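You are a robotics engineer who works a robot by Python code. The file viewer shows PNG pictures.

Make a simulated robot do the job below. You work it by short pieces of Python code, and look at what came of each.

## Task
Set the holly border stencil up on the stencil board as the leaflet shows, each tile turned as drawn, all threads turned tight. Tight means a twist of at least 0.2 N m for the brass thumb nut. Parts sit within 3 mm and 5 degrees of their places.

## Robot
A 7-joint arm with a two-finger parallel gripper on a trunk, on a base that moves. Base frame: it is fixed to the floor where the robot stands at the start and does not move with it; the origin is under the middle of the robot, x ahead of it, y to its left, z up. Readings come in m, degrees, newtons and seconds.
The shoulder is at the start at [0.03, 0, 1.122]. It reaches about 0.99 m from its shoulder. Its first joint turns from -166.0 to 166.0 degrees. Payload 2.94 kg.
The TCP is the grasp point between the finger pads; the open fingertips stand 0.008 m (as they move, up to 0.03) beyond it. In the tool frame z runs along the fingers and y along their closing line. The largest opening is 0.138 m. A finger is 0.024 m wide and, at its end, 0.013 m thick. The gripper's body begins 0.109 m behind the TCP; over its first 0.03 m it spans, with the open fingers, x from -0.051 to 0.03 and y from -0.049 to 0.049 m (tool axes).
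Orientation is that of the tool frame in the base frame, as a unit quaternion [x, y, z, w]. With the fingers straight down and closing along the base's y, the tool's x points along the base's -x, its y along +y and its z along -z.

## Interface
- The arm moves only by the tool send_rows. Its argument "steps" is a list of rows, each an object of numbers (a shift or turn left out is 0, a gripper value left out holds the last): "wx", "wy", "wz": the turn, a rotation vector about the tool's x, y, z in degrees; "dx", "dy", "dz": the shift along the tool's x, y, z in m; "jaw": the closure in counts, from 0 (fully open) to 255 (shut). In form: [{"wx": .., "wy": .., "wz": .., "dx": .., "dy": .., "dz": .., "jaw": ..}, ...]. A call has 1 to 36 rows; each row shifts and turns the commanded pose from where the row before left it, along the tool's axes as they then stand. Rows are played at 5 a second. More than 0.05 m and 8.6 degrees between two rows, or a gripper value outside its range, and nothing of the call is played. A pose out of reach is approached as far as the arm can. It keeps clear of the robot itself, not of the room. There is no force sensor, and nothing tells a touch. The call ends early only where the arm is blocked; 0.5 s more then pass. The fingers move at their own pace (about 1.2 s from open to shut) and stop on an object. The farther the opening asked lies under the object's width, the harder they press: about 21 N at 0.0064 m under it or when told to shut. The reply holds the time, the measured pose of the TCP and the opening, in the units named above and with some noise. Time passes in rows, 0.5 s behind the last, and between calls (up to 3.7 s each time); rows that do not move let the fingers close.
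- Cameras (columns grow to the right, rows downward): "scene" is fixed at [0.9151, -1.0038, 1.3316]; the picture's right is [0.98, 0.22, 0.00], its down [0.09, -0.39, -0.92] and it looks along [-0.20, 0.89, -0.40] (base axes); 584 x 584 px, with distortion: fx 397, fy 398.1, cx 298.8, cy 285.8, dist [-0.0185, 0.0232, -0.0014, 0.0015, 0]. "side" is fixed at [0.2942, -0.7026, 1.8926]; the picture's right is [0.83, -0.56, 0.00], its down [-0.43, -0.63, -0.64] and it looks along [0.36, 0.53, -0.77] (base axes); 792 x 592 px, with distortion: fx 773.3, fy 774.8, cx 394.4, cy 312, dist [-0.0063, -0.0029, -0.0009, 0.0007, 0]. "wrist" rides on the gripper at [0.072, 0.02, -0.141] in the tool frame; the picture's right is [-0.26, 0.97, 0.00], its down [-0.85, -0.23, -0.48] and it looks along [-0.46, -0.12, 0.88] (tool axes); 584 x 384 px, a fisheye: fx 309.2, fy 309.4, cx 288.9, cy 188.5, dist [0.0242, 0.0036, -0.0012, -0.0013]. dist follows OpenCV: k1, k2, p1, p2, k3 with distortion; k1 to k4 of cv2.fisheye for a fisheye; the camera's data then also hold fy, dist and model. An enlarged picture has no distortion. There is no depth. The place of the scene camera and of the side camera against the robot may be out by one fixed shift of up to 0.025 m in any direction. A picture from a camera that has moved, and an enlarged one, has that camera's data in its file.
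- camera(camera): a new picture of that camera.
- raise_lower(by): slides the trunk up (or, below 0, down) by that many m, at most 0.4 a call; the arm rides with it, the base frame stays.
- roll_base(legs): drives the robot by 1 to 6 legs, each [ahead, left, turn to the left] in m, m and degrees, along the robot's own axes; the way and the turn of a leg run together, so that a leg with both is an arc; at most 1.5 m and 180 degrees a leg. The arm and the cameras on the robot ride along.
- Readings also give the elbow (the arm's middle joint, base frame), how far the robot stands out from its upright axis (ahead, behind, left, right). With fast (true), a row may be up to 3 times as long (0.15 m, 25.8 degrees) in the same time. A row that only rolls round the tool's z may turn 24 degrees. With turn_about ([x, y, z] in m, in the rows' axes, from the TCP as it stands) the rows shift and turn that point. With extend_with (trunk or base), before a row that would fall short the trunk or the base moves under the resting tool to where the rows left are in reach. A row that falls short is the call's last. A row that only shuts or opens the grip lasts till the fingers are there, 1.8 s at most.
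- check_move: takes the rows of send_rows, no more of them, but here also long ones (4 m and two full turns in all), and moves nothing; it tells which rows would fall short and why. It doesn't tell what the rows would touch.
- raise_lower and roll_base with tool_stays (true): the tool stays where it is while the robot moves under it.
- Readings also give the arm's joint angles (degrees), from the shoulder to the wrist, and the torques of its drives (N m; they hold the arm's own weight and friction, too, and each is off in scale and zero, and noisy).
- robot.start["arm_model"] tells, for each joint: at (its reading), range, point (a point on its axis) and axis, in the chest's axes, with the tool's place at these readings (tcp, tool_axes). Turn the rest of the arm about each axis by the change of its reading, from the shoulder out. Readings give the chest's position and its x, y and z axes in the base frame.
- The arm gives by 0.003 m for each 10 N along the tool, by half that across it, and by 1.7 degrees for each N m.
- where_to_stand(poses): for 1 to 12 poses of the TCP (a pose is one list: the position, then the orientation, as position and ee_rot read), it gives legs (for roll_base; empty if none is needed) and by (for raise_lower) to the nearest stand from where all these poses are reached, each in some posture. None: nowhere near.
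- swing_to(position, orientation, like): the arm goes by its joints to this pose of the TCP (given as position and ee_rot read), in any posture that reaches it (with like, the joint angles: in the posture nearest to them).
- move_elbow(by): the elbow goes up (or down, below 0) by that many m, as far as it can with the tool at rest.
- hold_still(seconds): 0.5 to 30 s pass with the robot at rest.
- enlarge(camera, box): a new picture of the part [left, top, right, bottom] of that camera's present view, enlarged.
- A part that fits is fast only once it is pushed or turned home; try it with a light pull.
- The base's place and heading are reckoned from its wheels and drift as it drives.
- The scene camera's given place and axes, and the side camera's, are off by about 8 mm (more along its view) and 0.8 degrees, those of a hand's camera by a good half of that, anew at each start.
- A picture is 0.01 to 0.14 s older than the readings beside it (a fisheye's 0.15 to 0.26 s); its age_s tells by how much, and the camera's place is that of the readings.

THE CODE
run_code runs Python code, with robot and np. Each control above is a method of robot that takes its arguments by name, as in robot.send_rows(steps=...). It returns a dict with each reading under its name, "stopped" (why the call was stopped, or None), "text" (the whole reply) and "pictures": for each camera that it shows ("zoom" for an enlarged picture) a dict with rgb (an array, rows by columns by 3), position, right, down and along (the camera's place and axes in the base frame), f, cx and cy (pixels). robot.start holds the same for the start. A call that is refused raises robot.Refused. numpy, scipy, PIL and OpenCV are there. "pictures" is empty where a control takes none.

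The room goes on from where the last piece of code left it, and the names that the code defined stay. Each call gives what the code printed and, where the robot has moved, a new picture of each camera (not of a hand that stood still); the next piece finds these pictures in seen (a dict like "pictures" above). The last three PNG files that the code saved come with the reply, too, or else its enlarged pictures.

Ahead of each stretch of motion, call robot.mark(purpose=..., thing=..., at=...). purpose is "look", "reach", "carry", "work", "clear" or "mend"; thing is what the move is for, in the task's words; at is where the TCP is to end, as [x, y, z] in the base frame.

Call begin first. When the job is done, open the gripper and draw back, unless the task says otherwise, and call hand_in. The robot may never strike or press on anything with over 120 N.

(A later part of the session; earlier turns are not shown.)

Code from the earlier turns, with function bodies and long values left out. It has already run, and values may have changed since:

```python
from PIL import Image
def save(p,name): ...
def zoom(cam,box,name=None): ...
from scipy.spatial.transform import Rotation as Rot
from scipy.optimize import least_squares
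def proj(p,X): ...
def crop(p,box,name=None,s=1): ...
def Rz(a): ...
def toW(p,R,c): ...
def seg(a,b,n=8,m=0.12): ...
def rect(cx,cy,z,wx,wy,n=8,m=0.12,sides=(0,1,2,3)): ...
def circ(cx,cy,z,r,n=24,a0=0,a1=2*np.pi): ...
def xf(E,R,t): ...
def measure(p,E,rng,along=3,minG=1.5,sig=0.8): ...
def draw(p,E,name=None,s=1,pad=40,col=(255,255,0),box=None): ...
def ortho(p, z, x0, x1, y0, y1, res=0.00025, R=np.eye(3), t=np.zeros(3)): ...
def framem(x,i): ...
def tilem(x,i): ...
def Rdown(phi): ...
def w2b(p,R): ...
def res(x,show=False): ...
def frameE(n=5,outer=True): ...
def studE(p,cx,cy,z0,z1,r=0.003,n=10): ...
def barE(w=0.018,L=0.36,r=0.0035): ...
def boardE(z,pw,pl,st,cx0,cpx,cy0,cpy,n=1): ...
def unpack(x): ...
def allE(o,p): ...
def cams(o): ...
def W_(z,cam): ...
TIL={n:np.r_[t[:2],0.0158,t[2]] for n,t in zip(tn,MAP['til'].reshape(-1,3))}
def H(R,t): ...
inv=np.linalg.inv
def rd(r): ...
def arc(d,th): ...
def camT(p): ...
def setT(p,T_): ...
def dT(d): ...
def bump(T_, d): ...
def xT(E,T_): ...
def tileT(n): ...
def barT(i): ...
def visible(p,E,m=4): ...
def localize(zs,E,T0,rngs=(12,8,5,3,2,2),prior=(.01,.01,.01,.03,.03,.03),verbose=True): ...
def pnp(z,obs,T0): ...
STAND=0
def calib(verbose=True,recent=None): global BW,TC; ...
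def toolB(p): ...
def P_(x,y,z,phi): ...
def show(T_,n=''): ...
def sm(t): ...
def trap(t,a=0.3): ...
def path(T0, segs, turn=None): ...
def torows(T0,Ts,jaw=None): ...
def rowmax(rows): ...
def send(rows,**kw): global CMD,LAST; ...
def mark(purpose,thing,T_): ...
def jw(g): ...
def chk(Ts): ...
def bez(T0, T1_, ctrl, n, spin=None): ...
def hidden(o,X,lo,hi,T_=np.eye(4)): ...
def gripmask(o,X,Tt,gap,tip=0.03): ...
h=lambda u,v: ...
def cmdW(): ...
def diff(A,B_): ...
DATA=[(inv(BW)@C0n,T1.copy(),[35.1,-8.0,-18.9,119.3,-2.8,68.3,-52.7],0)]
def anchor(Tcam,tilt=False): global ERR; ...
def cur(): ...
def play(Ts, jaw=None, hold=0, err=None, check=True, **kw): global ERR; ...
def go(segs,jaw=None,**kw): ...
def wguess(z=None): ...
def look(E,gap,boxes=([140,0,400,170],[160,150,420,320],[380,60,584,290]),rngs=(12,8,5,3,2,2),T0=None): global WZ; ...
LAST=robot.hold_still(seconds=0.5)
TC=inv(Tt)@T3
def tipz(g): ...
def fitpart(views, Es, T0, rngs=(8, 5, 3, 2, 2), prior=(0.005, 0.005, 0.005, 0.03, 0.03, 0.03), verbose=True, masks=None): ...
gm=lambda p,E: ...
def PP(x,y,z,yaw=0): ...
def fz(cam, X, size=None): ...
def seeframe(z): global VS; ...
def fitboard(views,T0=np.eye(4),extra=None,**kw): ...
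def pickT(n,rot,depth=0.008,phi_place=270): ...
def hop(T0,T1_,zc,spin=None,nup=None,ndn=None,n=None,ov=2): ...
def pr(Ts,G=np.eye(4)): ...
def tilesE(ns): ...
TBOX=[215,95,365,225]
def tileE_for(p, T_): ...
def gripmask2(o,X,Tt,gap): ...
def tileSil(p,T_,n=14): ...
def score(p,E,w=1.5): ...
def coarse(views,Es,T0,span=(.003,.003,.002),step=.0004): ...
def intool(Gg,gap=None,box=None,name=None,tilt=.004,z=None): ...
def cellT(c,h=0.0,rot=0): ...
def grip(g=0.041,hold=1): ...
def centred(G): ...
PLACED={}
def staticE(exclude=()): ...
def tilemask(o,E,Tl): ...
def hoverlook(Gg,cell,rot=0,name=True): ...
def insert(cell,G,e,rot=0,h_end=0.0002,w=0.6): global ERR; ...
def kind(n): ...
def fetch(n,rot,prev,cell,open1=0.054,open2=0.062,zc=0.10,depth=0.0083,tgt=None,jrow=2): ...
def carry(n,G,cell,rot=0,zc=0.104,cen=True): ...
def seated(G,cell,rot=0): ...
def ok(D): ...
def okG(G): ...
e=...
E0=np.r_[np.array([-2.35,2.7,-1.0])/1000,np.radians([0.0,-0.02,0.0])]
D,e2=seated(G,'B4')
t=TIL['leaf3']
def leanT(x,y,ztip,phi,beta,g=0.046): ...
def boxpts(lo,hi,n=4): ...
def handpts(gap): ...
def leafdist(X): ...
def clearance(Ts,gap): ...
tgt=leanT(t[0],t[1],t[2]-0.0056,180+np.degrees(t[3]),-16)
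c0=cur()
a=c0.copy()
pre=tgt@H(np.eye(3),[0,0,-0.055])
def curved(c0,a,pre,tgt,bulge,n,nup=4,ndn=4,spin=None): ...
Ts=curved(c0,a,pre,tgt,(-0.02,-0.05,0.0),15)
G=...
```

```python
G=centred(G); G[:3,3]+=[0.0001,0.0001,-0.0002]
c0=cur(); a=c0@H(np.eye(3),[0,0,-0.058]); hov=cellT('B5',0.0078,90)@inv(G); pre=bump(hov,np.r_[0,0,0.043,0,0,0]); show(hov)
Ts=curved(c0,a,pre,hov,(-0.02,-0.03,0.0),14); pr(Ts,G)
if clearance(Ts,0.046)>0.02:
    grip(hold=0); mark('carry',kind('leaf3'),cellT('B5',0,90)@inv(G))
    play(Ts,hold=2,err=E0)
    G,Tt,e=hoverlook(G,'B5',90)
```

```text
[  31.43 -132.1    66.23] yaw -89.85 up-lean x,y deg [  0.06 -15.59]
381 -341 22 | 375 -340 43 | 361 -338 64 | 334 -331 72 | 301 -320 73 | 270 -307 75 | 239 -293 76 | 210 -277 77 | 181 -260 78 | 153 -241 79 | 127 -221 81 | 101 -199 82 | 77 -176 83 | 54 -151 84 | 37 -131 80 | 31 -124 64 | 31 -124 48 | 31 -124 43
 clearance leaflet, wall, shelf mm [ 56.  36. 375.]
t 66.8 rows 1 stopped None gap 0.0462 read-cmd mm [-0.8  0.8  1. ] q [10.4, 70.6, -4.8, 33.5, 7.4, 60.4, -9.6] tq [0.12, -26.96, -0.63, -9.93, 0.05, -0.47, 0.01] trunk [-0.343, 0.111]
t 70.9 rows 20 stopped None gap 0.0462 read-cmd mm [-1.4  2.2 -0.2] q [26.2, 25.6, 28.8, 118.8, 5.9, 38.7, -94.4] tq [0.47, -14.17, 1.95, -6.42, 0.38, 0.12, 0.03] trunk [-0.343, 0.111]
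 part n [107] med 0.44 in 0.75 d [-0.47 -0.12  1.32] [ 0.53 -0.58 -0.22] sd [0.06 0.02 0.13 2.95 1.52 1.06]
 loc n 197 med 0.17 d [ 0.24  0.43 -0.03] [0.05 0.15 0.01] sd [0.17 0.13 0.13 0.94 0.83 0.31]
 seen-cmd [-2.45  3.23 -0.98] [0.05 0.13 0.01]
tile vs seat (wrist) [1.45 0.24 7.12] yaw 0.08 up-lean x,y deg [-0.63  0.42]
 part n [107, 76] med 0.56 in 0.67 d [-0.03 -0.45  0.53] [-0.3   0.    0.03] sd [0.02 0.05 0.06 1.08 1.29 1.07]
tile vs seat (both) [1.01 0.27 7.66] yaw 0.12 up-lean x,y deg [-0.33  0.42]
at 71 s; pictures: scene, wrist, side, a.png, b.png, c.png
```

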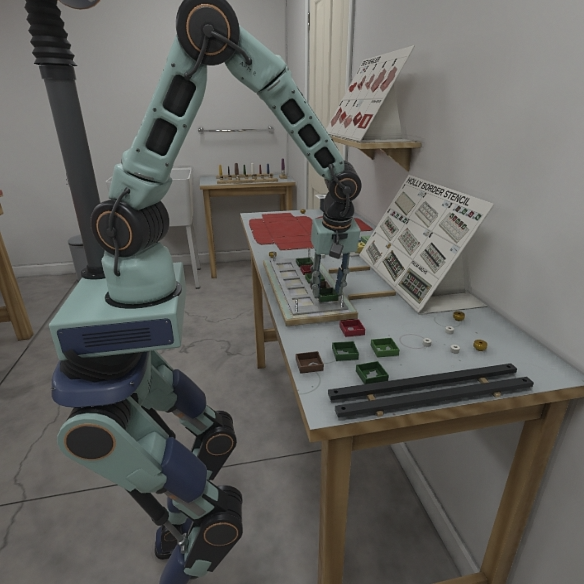

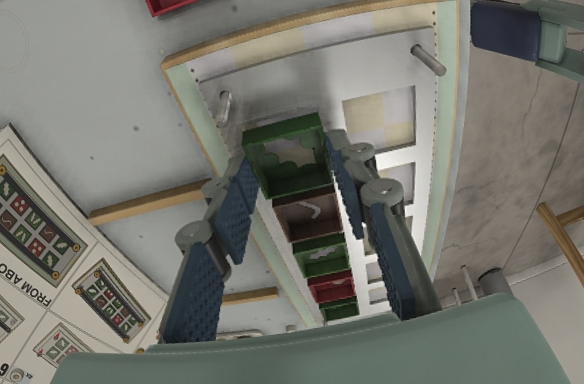

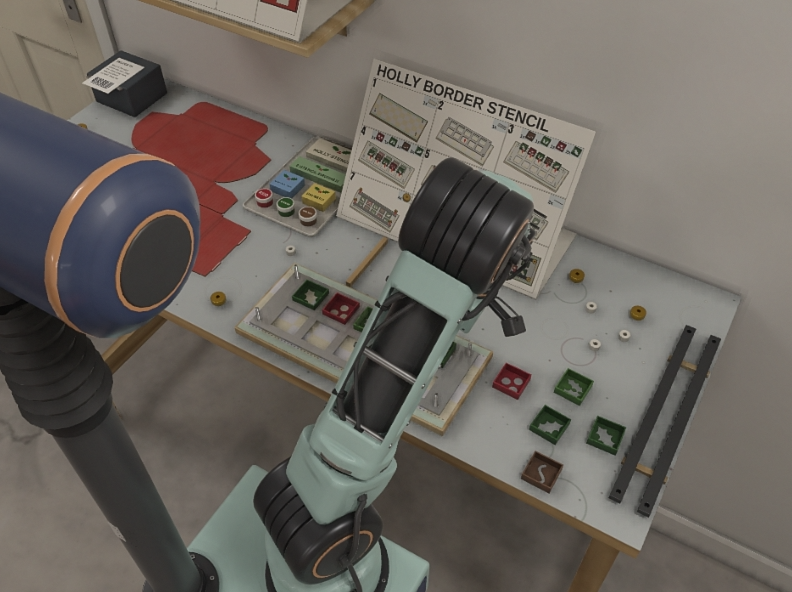

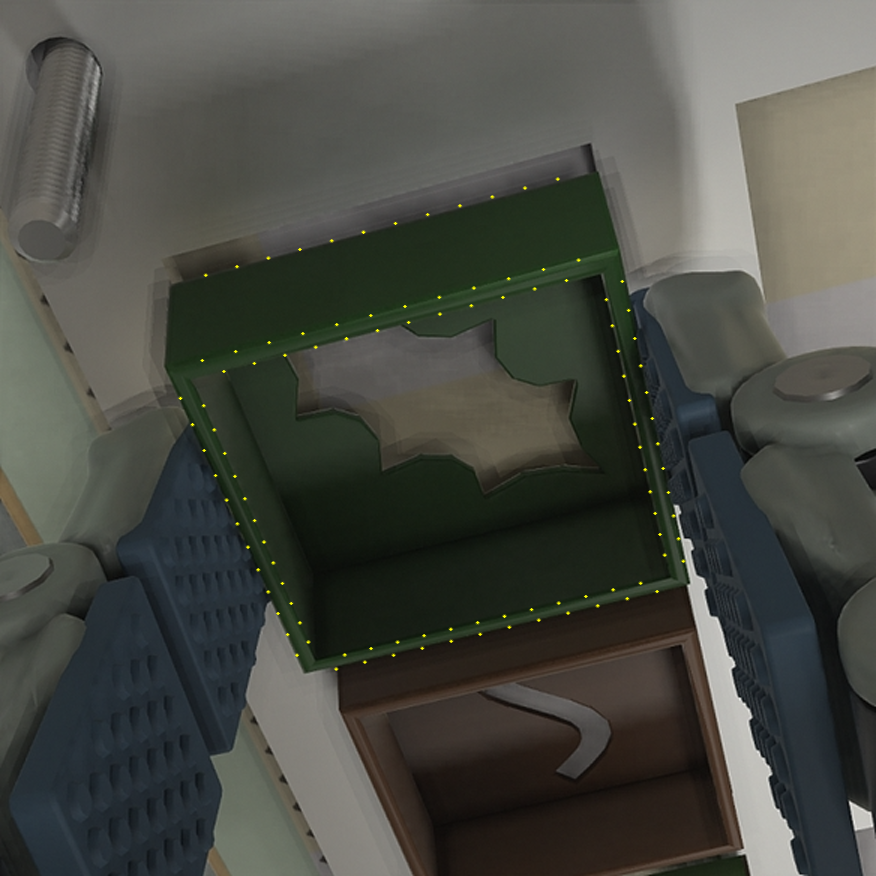

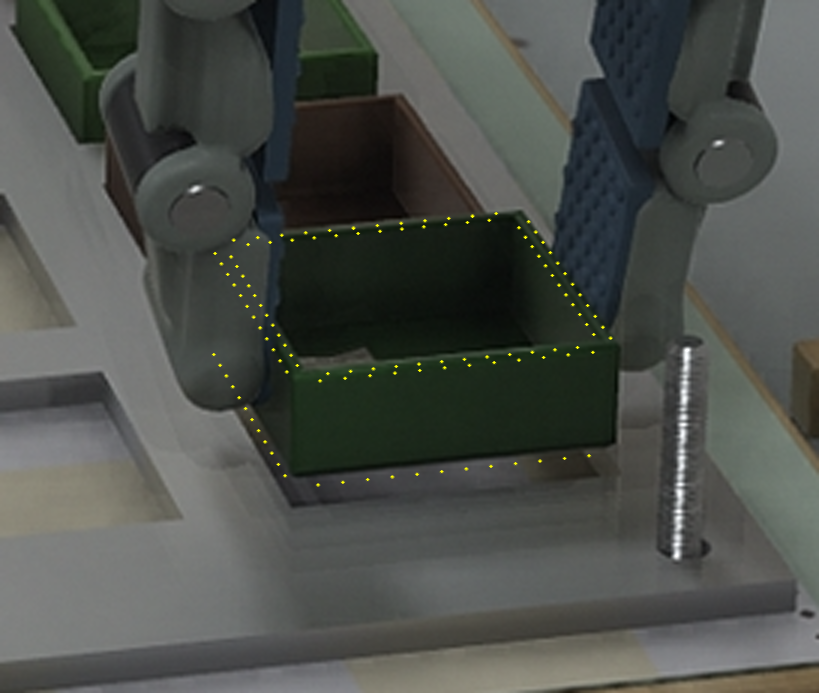

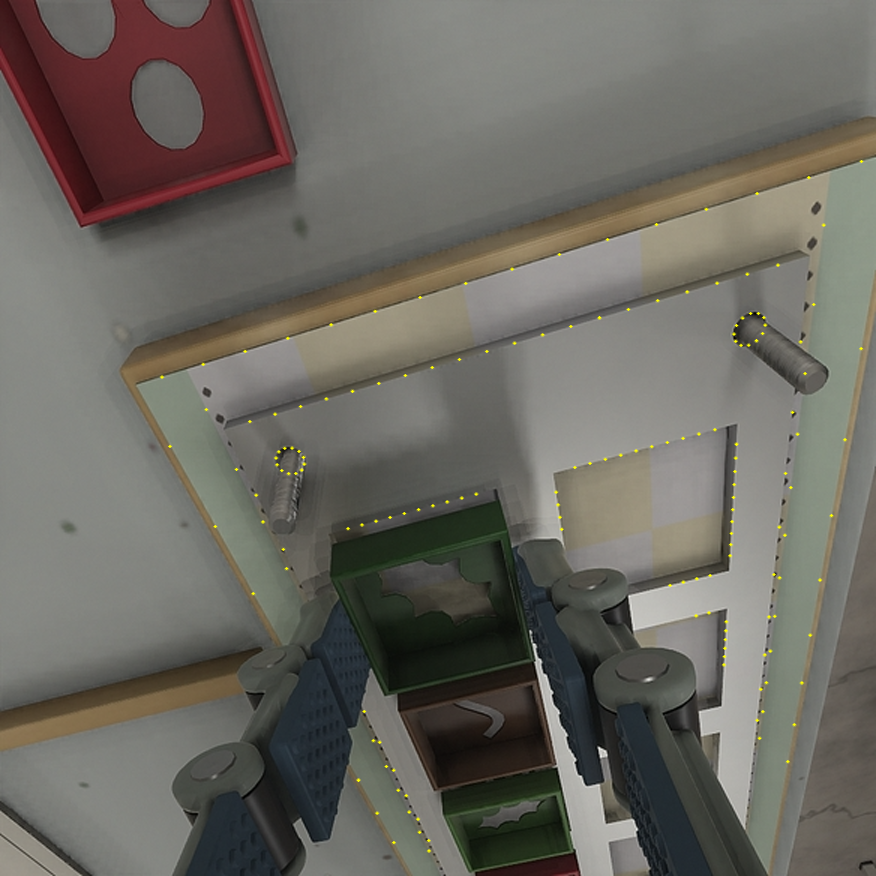

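```python
def along_ray(v,E,Tw,o,mk,span=0.003):
    d=Tw[:3,3]-o; d/=np.linalg.norm(d); Ew=xT(E,Tw); Ew=Ew[~mk(v,Ew)]
    ss=np.arange(-span,span+1e-9,0.00015); sc=[score(v,Ew+np.r_[s*d,0,0,0],1.0) for s in ss]; s=ss[int(np.argmax(sc))]
    print(' along ray %.2f'%(s*1000)); return bump(Tw,np.r_[s*d,0,0,0])
def hoverlook(Gg,cell,rot=0,name=True):
    G_,z=intool(Gg)
    T0=wguess(); zs=[z,zoom('wrist',[130,0,450,210])]
    E=staticE(); o=T0[:3,3]
    E=E[~gripmask2(o,E,cur(),LAST['finger_gap'])&~tilemask(o,E,[cur()@G_]+list(PLACED.values()))]
    Tc=localize(zs,E,T0,rngs=(12,8,5,3,2,2)); Tt=Tc@inv(TC)
    e=diff(Tt,cmdW()); DATA.append((cmdW(),Tc.copy(),LAST['joint angles'],STAND)); print(' seen-cmd',(e[:3]*1000).round(2),np.degrees(e[3:]).round(2))
    Tw=Tt@G_; ref=cellT(cell); un=H(Rz(-np.radians(rot)),[0,0,0]); show(inv(ref)@Tw@un,'tile vs seat (wrist)')
    v=fz('scene',Tw[:3,3]); mk=lambda p,E: gripmask2(p['position'],E,Tt,LAST['finger_gap'])|(tilemask(p['position'],E,list(PLACED.values())) if p.get('cam') else False)
    zw=setT(z,Tc); Tw=along_ray(v,np.vstack([tileSil(v,Tw),tileE_for(v,Tw)]),Tw,Tc[:3,3],mk)
    T2_=fitpart([zw,v],[tileE_for(zw,Tw),tileE_for(v,Tw)],Tw,rngs=(2.5,2,2),prior=(.001,.001,.001,.004,.004,.02),masks=mk)
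    show(inv(ref)@T2_@un,'tile vs seat (both)')
    if name: 
        a=draw(v,xT(tileE_for(v,T2_),T2_),s=3,pad=60); b=draw(zw,xT(tileE_for(zw,T2_),T2_),box=[0,0,584,584]); side_by_side([a,b],'a.png')
    return inv(Tt)@T2_,Tt,e
def side_by_side(ims,name):
    hh=max(i.shape[0] for i in ims); Image.fromarray(np.hstack([np.pad(i,((0,hh-i.shape[0]),(0,0),(0,0))) for i in ims])).save(name)
G,Tt,e=hoverlook(G,'B5',90); show(G)
```

```text
part n [107] med 0.44 in 0.79 d [-0.4   0.18  0.89] [-0.   -0.16  0.03] sd [0.05 0.02 0.13 1.4  1.46 1.05]
 loc n 199 med 0.16 d [ 0.21  0.44 -0.02] [0.04 0.15 0.01] sd [0.17 0.13 0.13 0.9  0.83 0.3 ]
 seen-cmd [-2.45  3.23 -0.98] [0.04 0.13 0.01]
tile vs seat (wrist) [-0.25  1.33  7.24] yaw 0.08 up-lean x,y deg [-0.42 -0.48]
 along ray -2.70
 part n [105, 91] med 0.36 in 0.87 d [ 0.28  0.25 -0.21] [-0.89  0.68  0.32] sd [0.02 0.04 0.04 1.08 2.1  1.29]
tile vs seat (both) [-0.24 -0.13  9.11] yaw 0.40 up-lean x,y deg [0.27 0.41]
 [-0.75  0.19 23.54] yaw 179.59 up-lean x,y deg [16.03  0.12]
at 71 s; pictures: a.png
```

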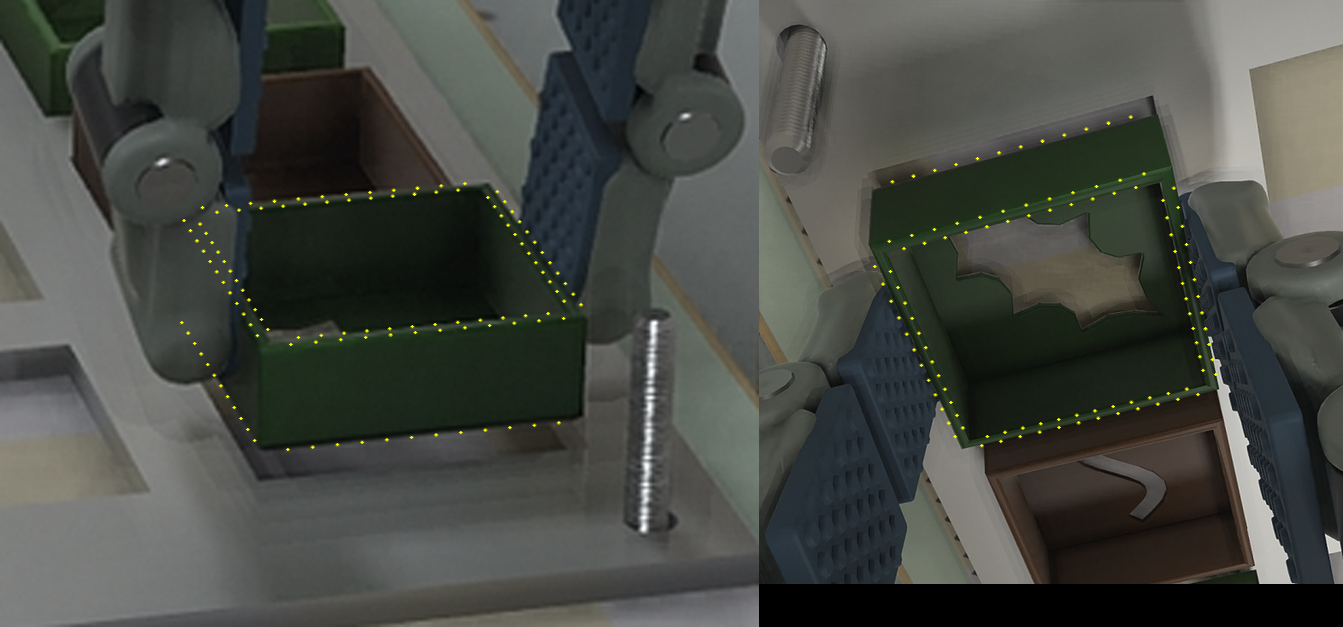

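```python
Tw=Tt@G; v=fz('side',Tw[:3,3]); draw(v,xT(tileE_for(v,Tw),Tw),'b.png',s=3,pad=50)
T3_=fitpart([v],tileE_for(v,Tw),Tw,rngs=(2,2),prior=(.0005,.0005,.00002,.0005,.0005,.002))
if np.linalg.norm(T3_[:3,3]-Tw[:3,3])<0.0005:
    r=insert('B5',G,e,rot=90,w=0.35,h_end=0.0003)
    D,e2=seated(G,'B5',90)
```

```text
part n [41] med 0.46 in 0.81 d [-0.31  0.27 -0.  ] [ 0.  0. -0.] sd [0.09 0.04 0.01 0.21 0.2  0.78]
t 72.4 rows 7 stopped None gap 0.0462 read-cmd mm [-0.1  1.6  1.9] q [26.4, 26.7, 28.7, 119.1, 6.1, 37.2, -94.7] tq [0.56, -14.37, 1.64, -6.27, 0.26, 0.02, -0.04] trunk [-0.343, 0.111]
 loc n 172 med 0.22 d [ 0.01 -0.57  0.83] [-0.    0.06 -0.16] sd [0.19 0.13 0.16 1.05 0.94 0.35]
 seen-cmd [-2.19  2.26 -0.19] [ 0.01  0.09 -0.16]
tile vs seat if no slip [-0.63 -0.19  1.11] yaw -0.16 up-lean x,y deg [ 0.   -0.06]
 part n [94, 73] med 0.32 in 0.82 d [ 0.05  0.34 -0.52] [ 0.02 -0.02  0.11] sd [0.02 0.04 0.05 0.65 0.86 1.32]
tile vs seat [-0.3  -0.24  0.59] yaw -0.05 up-lean x,y deg [-0.01 -0.04]
at 72 s; pictures: scene, wrist, side, b.png, d.png
```

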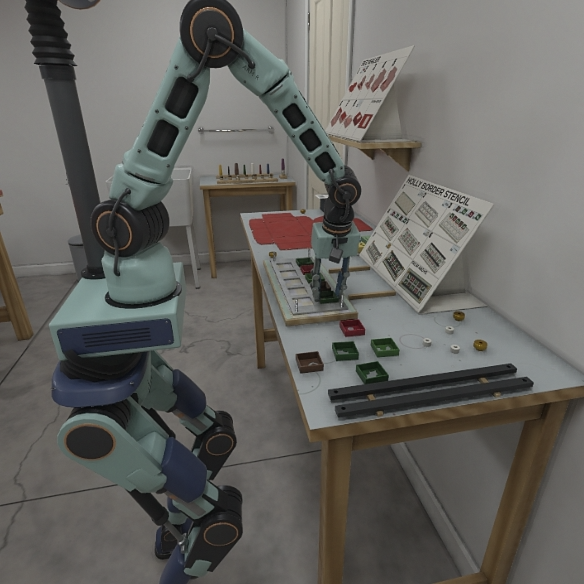

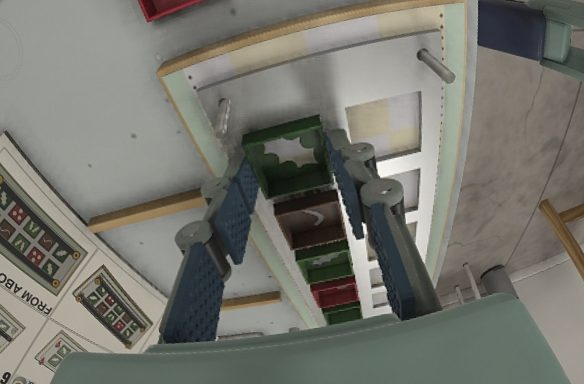

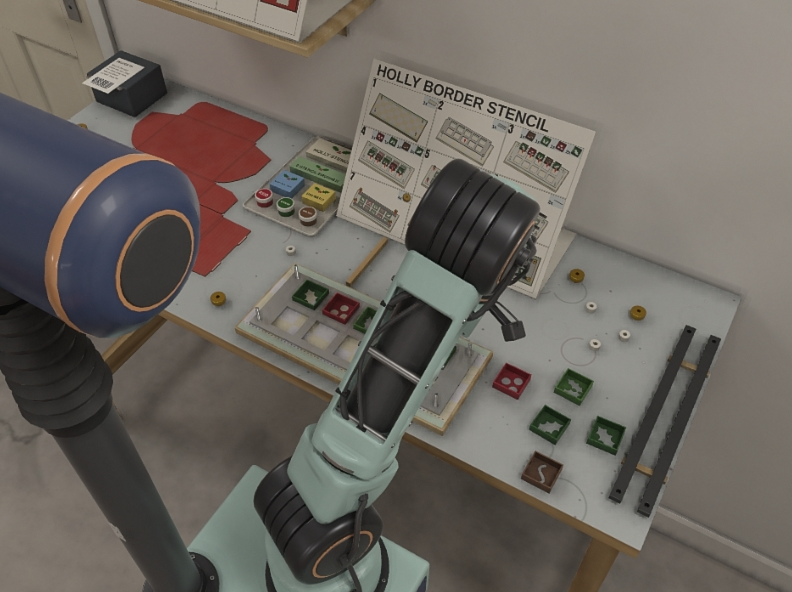

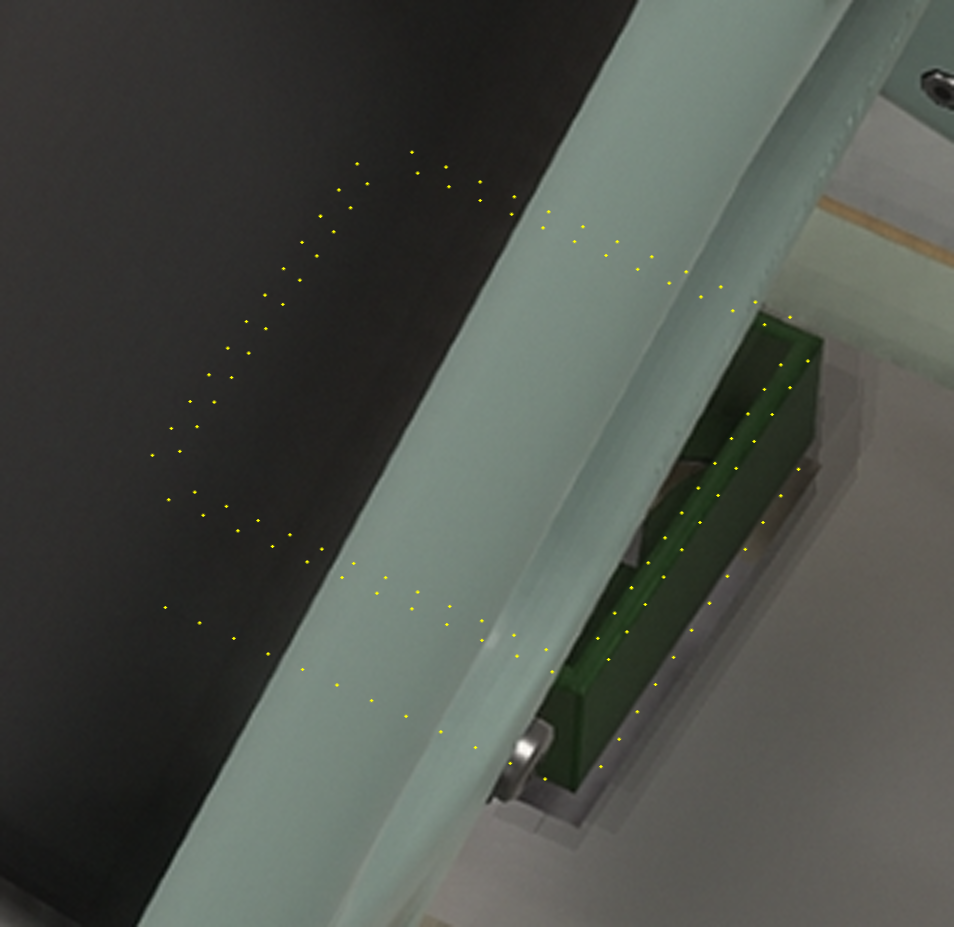

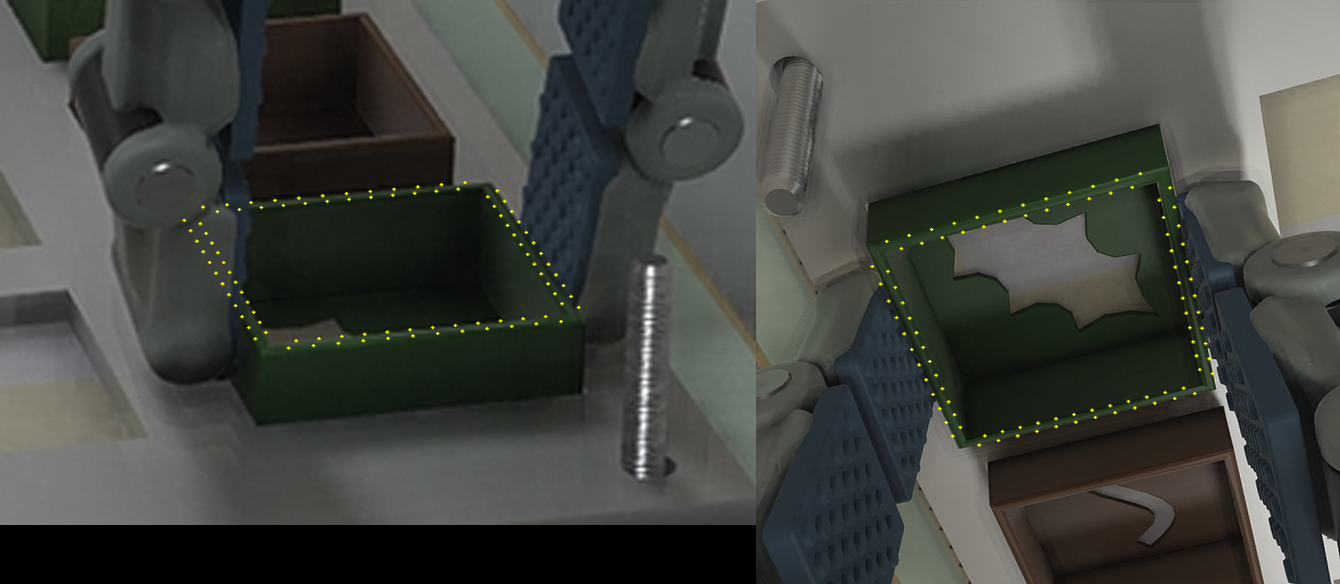

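```python
if ok(D):
    G=fetch('leaf1',0,kind('leaf3'),'B5',zc=0.105,depth=0.008)
    if okG(G): G,Tt,e=carry('leaf1',G,'F1')
    save(fz('scene',cellT('F1')[:3,3],0.6),'b.png')
```

```text
t 73.0 rows 1 stopped None gap 0.0547 read-cmd mm [-0.1  1.5  1.9] q [26.4, 26.7, 28.7, 119.1, 6.1, 37.2, -94.7] tq [0.21, -13.92, 2.02, -6.5, 0.38, -0.06, -0.01] trunk [-0.343, 0.111]
31 -132 63 | 31 -132 81 | 30 -142 99 | 27 -172 105 | 24 -213 105 | 20 -253 105 | 16 -293 105 | 13 -324 99 | 12 -334 83 | 12 -334 60 | 12 -334 43 | 12 -334 38
t 75.9 rows 14 stopped None gap 0.0624 read-cmd mm [-1.4 -0.2 -0.6] q [32.7, 26.5, 15.4, 118.5, -11.8, 36.4, -93.5] tq [-0.08, -14.81, 0.9, -6.88, -0.02, -0.12, 0.0] trunk [-0.343, 0.111]
 part n [108] med 0.24 in 0.87 d [-0.5  -0.02  1.13] [-0.   -0.5   0.04] sd [0.03 0.02 0.09 1.53 1.46 0.85]
tile in tool [-0.3   0.58 22.15] yaw -89.96 up-lean x,y deg [-0.5  0. ]
wanted [-0.   -0.   21.82] yaw -90.00 up-lean x,y deg [ 0. -0.]
t 77.1 rows 1 stopped None gap 0.0461 read-cmd mm [-1.3 -0.2 -0.6] q [32.7, 26.5, 15.4, 118.5, -11.8, 36.4, -93.5] tq [0.34, -15.0, 0.79, -6.46, -0.01, -0.04, -0.01] trunk [-0.343, 0.111]
11 -334 22 | 11 -334 38 | 11 -334 60 | 10 -324 77 | 8 -292 82 | 4 -251 82 | -0 -209 82 | -4 -168 82 | -8 -126 82 | -12 -84 82 | -16 -43 82 | -20 -1 82 | -24 40 82 | -27 82 82 | -30 113 77 | -31 124 62 | -31 124 47 | -31 124 42
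t 81.2 rows 20 stopped None gap 0.0461 read-cmd mm [-2.5  0.6 -1.1] q [-20.3, 32.0, 27.7, 106.3, -20.1, 46.8, -31.5] tq [0.44, -16.94, 2.29, -7.3, 0.07, 0.07, -0.04] trunk [-0.343, 0.111]
 part n [108] med 0.41 in 0.79 d [-0.8  -0.27  2.27] [ 0.01 -1.94 -0.08] sd [0.04 0.02 0.1  1.55 1.84 0.87]
 loc n 161 med 0.2 d [-1.13 -0.26 -0.09] [ 0.07 -0.27 -0.11] sd [0.23 0.15 0.09 0.78 1.21 0.42]
 seen-cmd [-2.67  2.58 -0.91] [ 0.07 -0.29 -0.11]
tile vs seat (wrist) [-0.15  0.5   6.92] yaw -0.03 up-lean x,y deg [-0.28 -2.01]
 along ray -0.30
 part n [108, 100] med 0.56 in 0.71 d [ 0.03 -0.2   0.53] [-1.04  0.66  0.21] sd [0.02 0.03 0.07 1.84 3.07 1.01]
tile vs seat (both) [-0.16  0.18  7.72] yaw 0.18 up-lean x,y deg [ 0.39 -0.97]
at 81 s; pictures: scene, wrist, side, a.png, b.png
```

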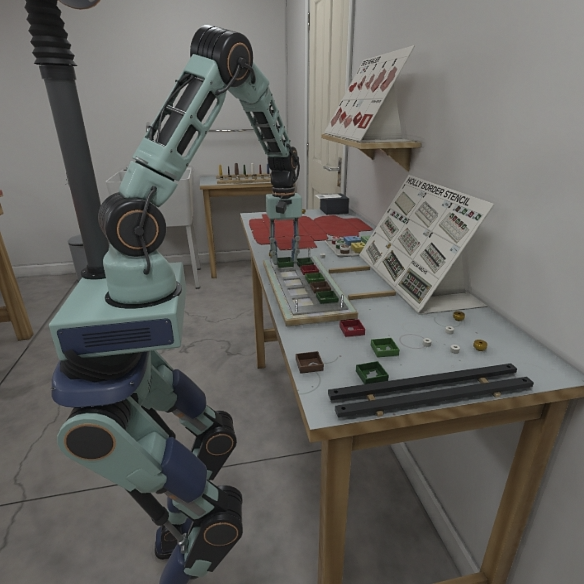

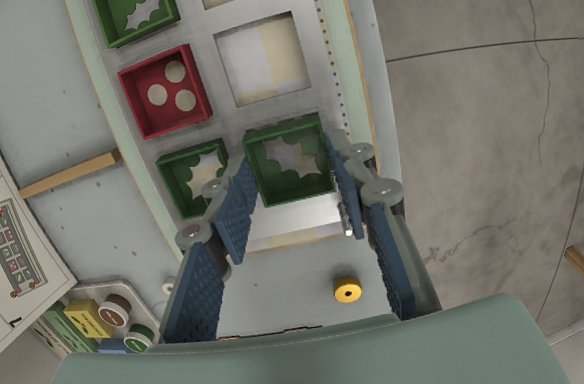

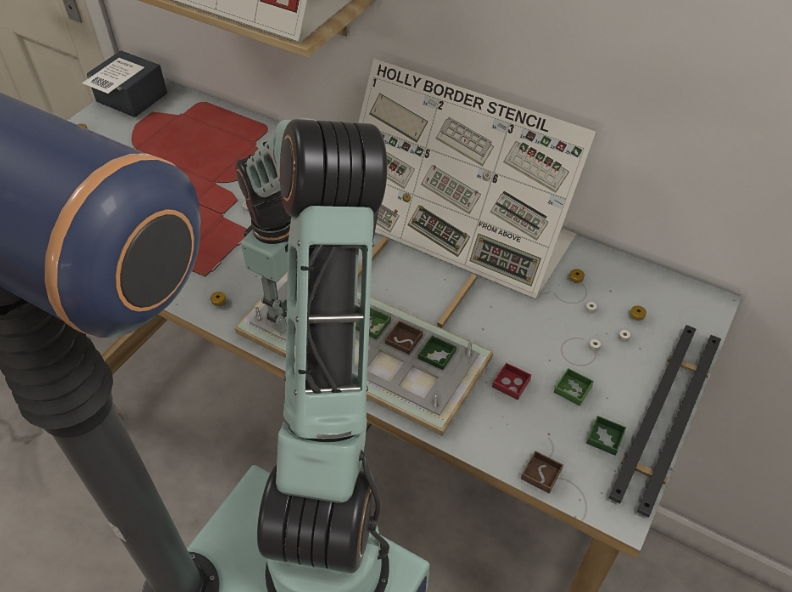

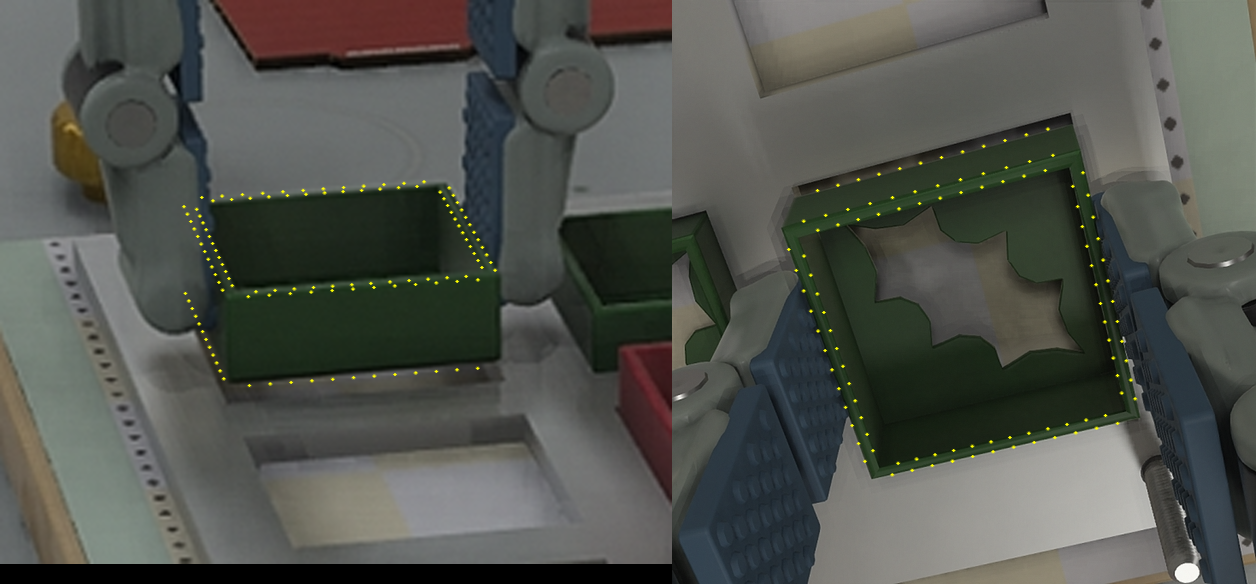

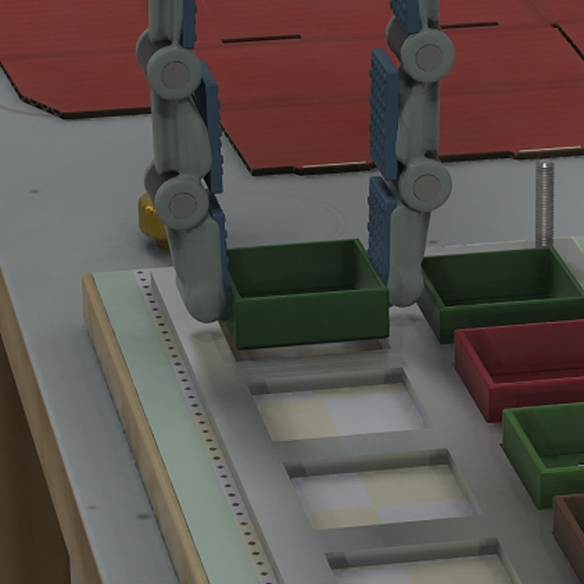

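```python
def rob(r,fs): return np.sign(r)*fs*np.sqrt(np.log1p((r/fs)**2))
def fitpart(views,Es,T0,rngs=(8,5,3,2,2),prior=(.005,.005,.005,.03,.03,.03),verbose=True,masks=None,fs=0.6,minG=1.5):
    if not isinstance(Es,list): Es=[Es]*len(views)
    Es=[e[visible(p,xT(e,T0))&(True if masks is None else ~masks(p,xT(e,T0)))] for p,e in zip(views,Es)]
    keep=[i for i,e in enumerate(Es) if len(e)]; views=[views[i] for i in keep]; Es=[Es[i] for i in keep]
    x=np.zeros(6)
    for rng in rngs:
        ms=[measure(p,xT(e,bump(T0,x)),rng,sig=max(0.8,rng/8),minG=minG) for p,e in zip(views,Es)]
        def raw(x):
            T_=bump(T0,x); return np.concatenate([((proj(p,xT(e,T_)[:,:3])-q)*n).sum(1)[ok] for p,e,(q,n,ok) in zip(views,Es,ms)])
        s=least_squares(lambda x:np.r_[rob(raw(x),max(fs,rng/4)),x/np.array(prior)],x,x_scale=1e-3); x=s.x
    rr=np.abs(raw(x))
    if verbose: print(' part n',[int(m[2].sum()) for m in ms],'med',np.median(rr).round(2),'in',np.mean(rr<1).round(2),'d',(x[:3]*1000).round(2),np.degrees(x[3:]).round(2),'sd',(0.4*np.sqrt(np.diag(np.linalg.inv(s.jac.T@s.jac)))*1000).round(2))
    return bump(T0,x)
# tile sizes from the resting tiles, seen by all three cameras
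def tileE_for(p,T_,dims=None):
    W_o,W_i,hh,W_f=dims or TD
    o=(inv(T_)@np.r_[p['position'],1])[:3]; E=[rect(0,0,0,W_o,W_o,12,0.08),rect(0,0,0,W_i,W_i,12,0.08)]; a=W_f/2
    for ax in(0,1):
        for s in(-1,1):
            if s*o[ax]>a+0.02:
                A=np.array([0,0,-hh]);B_=A.copy(); A[ax]=B_[ax]=s*a; A[1-ax]=-a;B_[1-ax]=a; E.append(seg(A,B_,12,0.08))
    return np.vstack(E)
TD=(0.0458,0.042,0.0158,0.0458)
Tw=Tt@G; zw=setT(zoom('wrist',TBOX),Tt@TC); v=fz('scene',Tw[:3,3],0.5)
crop(zw,[90,100,450,300],'a.png',4); u_=proj(v,Tw[:3,3])[0]; crop(v,[u_[0]-160,u_[1]-90,u_[0]+160,u_[1]+150],'b.png',4)
Gn=H(Rz(-np.pi/2)@np.diag([1,-1,-1.]),G[:3,3]); Tw=Tt@Gn
mk=lambda p,E: gripmask2(p['position'],E,Tt,0.046)
for hh in(0.0158,0.0155,0.0152):
    TD=(0.0458,0.042,hh,0.0458)
    T2_=fitpart([zw,v],[tileE_for(zw,Tw),tileE_for(v,Tw)],Tw,rngs=(4,3,2.5,2),prior=(.001,.001,.001,.001,.001,.004),masks=mk); show(inv(cellT('F1'))@T2_)
```

```text
part n [108, 92] med 0.55 in 0.7 d [-0.03  0.27  0.02] [0.04 0.   0.03] sd [0.01 0.02 0.02 0.36 0.39 0.65]
 [-0.19  0.45  7.74] yaw -0.08 up-lean x,y deg [-0.27  0.39]
 part n [108, 95] med 0.47 in 0.67 d [-0.    0.38 -0.24] [0.03 0.01 0.06] sd [0.01 0.02 0.02 0.36 0.38 0.66]
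 [-0.16  0.56  7.48] yaw -0.05 up-lean x,y deg [-0.26  0.39]
 part n [108, 98] med 0.59 in 0.69 d [ 0.    0.4  -0.28] [0.03 0.01 0.03] sd [0.01 0.02 0.02 0.36 0.39 0.66]
 [-0.16  0.59  7.44] yaw -0.07 up-lean x,y deg [-0.26  0.39]
at 81 s; pictures: a.png, b.png
```

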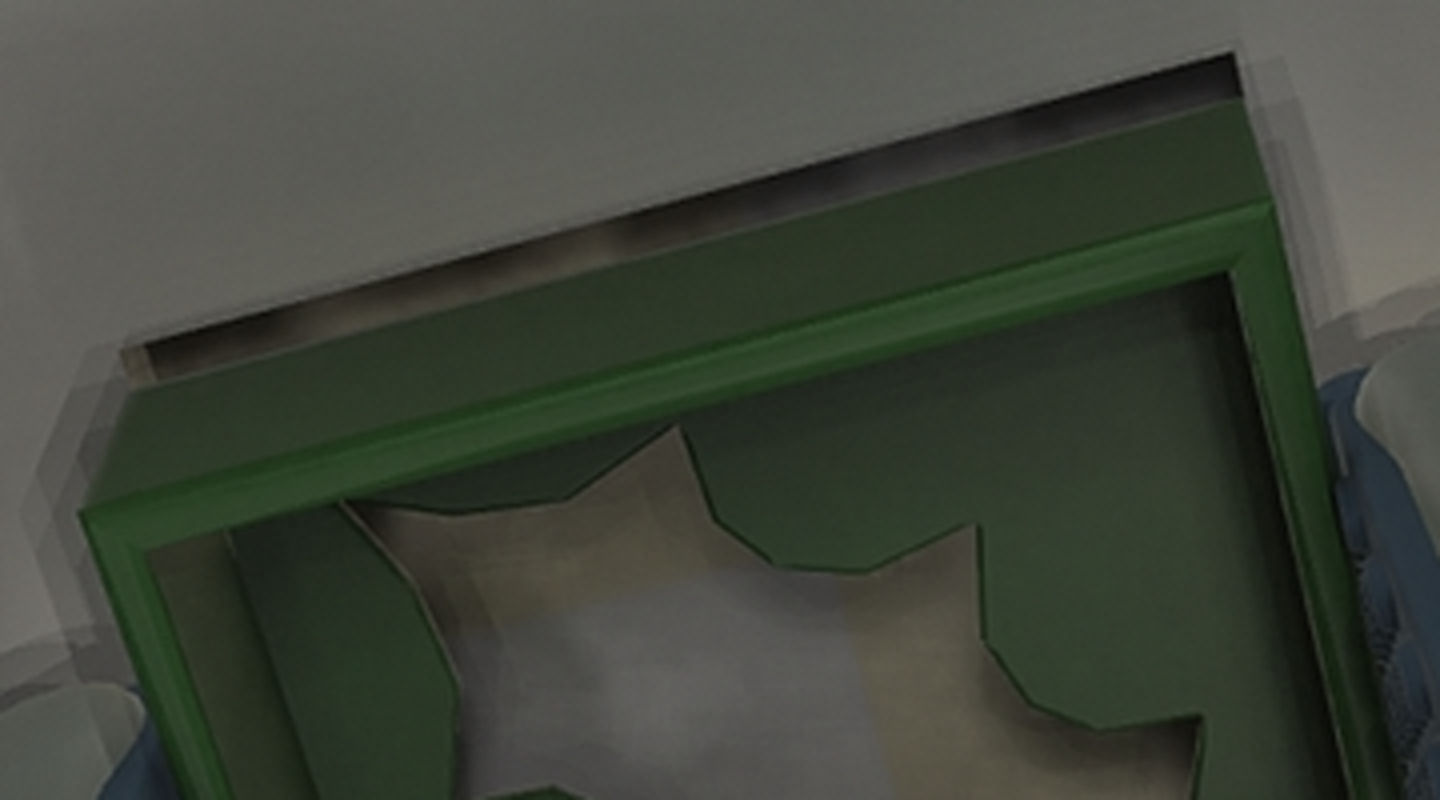

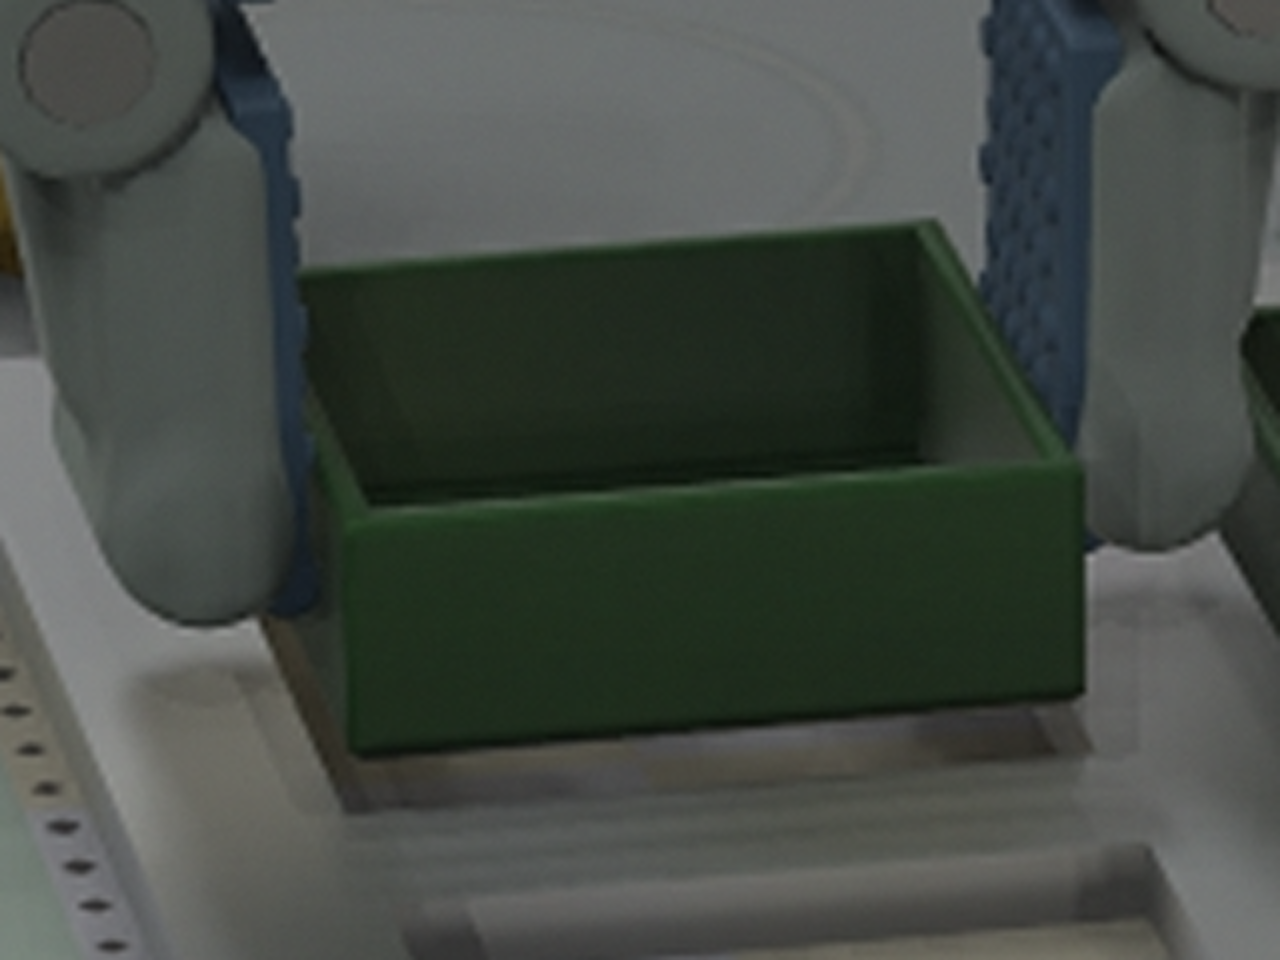

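```python
TD=(0.0459,0.0419,0.016,0.0006)
def tileE_for(p,T_,dims=None,n=14):
    Wo,Wi,hh,r=dims or TD
    o=(inv(T_)@np.r_[p['position'],1])[:3]; E=[]
    def edge(ax,s,c,z,quad,half):
        # fillet centre (c,z) in the wall's cross-section; quad: outward signs of the corner
        d=np.array([c-s*o[ax],z-o[2]]); d/=np.linalg.norm(d); nn_=np.array([-d[1],d[0]])
        for m in(nn_,-nn_):
            if m[0]*quad[0]>=0 and m[1]*quad[1]>=0:
                A=np.zeros(3); A[ax]=s*(c+r*m[0]); A[2]=z+r*m[1]; B_=A.copy(); A[1-ax]=-half; B_[1-ax]=half; E.append(seg(A,B_,n,0.06))
    for ax in(0,1):
        for s in(-1,1):
            edge(ax,s,Wo/2-r,-r,(1,1),Wo/2); edge(ax,s,Wi/2+r,-r,(-1,1),Wi/2); edge(ax,s,Wo/2-r,-hh+r,(1,-1),Wo/2)
            # upright corners on the outline
    for sx in(-1,1):
        for sy in(-1,1):
            c=np.array([sx,sy])*(Wo/2-r); d=c-o[:2]; d/=np.linalg.norm(d)
            for m in(np.array([-d[1],d[0]]),np.array([d[1],-d[0]])):
                if m[0]*sx>=0 and m[1]*sy>=0: E.append(seg([*(c+r*m),-hh],[*(c+r*m),0],5,0.15))
    return np.vstack(E)
for TD in[(0.0459,0.0419,0.016,0.0006),(0.046,0.042,0.016,0.0006),(0.0458,0.0418,0.016,0.0006),(0.046,0.042,0.016,0.0009)]:
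    T2_=fitpart([zw,v],[tileE_for(zw,Tw),tileE_for(v,Tw)],Tw,rngs=(4,3,2.5,2),prior=(.001,.001,.001,.003,.003,.004),masks=mk); show(inv(cellT('F1'))@T2_)
    T3_=fitpart([zw],[tileE_for(zw,Tw)],Tw,rngs=(4,3,2.5,2),prior=(.001,.001,.001,.003,.003,.004),masks=mk); show(inv(cellT('F1'))@T3_,'   wrist only')
side_by_side([draw(v,xT(tileE_for(v,T2_),T2_),s=2,pad=40),draw(zw,xT(tileE_for(zw,T2_),T2_),box=[0,0,584,584])],'a.png')
```

```text
part n [77, 72] med 0.48 in 0.8 d [-0.12 -0.23  0.21] [-0.1   0.01 -0.09] sd [0.02 0.02 0.03 0.77 0.95 0.71]
 [-0.28 -0.04  7.93] yaw -0.20 up-lean x,y deg [-0.25  0.53]
 part n [77] med 0.35 in 0.75 d [-0.22 -0.4   0.86] [ 0.01  0.04 -0.03] sd [0.02 0.03 0.09 0.99 1.14 0.68]
   wrist only [-0.38 -0.22  8.58] yaw -0.13 up-lean x,y deg [-0.23  0.42]
 part n [78, 68] med 0.34 in 0.81 d [-0.13 -0.16  0.12] [-0.23 -0.   -0.08] sd [0.01 0.02 0.03 0.72 0.95 0.65]
 [-0.29  0.02  7.84] yaw -0.19 up-lean x,y deg [-0.27  0.66]
 part n [77] med 0.34 in 0.74 d [-0.18 -0.26  0.53] [-0.    0.04 -0.02] sd [0.02 0.03 0.09 1.   1.14 0.69]
   wrist only [-0.34 -0.08  8.25] yaw -0.13 up-lean x,y deg [-0.22  0.43]
 part n [77, 76] med 0.6 in 0.75 d [-0.12 -0.28  0.27] [ 0.01  0.01 -0.11] sd [0.02 0.02 0.03 0.82 0.96 0.78]
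 [-0.28 -0.1   7.99] yaw -0.22 up-lean x,y deg [-0.26  0.42]
 part n [80] med 0.2 in 0.82 d [-0.22 -0.01  0.94] [-0.08  0.   -0.09] sd [0.02 0.03 0.07 0.93 1.1  0.65]
   wrist only [-0.38  0.18  8.66] yaw -0.19 up-lean x,y deg [-0.26  0.51]
 part n [78, 67] med 0.44 in 0.83 d [-0.1  -0.1   0.12] [-0.21 -0.01 -0.14] sd [0.01 0.02 0.02 0.72 0.94 0.75]
 [-0.26  0.08  7.84] yaw -0.24 up-lean x,y deg [-0.27  0.64]
 part n [80] med 0.26 in 0.66 d [-0.18  0.04  0.78] [ 0.06  0.02 -0.03] sd [0.02 0.03 0.07 1.11 1.1  0.68]
   wrist only [-0.34  0.22  8.5 ] yaw -0.14 up-lean x,y deg [-0.25  0.37]
at 81 s; pictures: a.png
```

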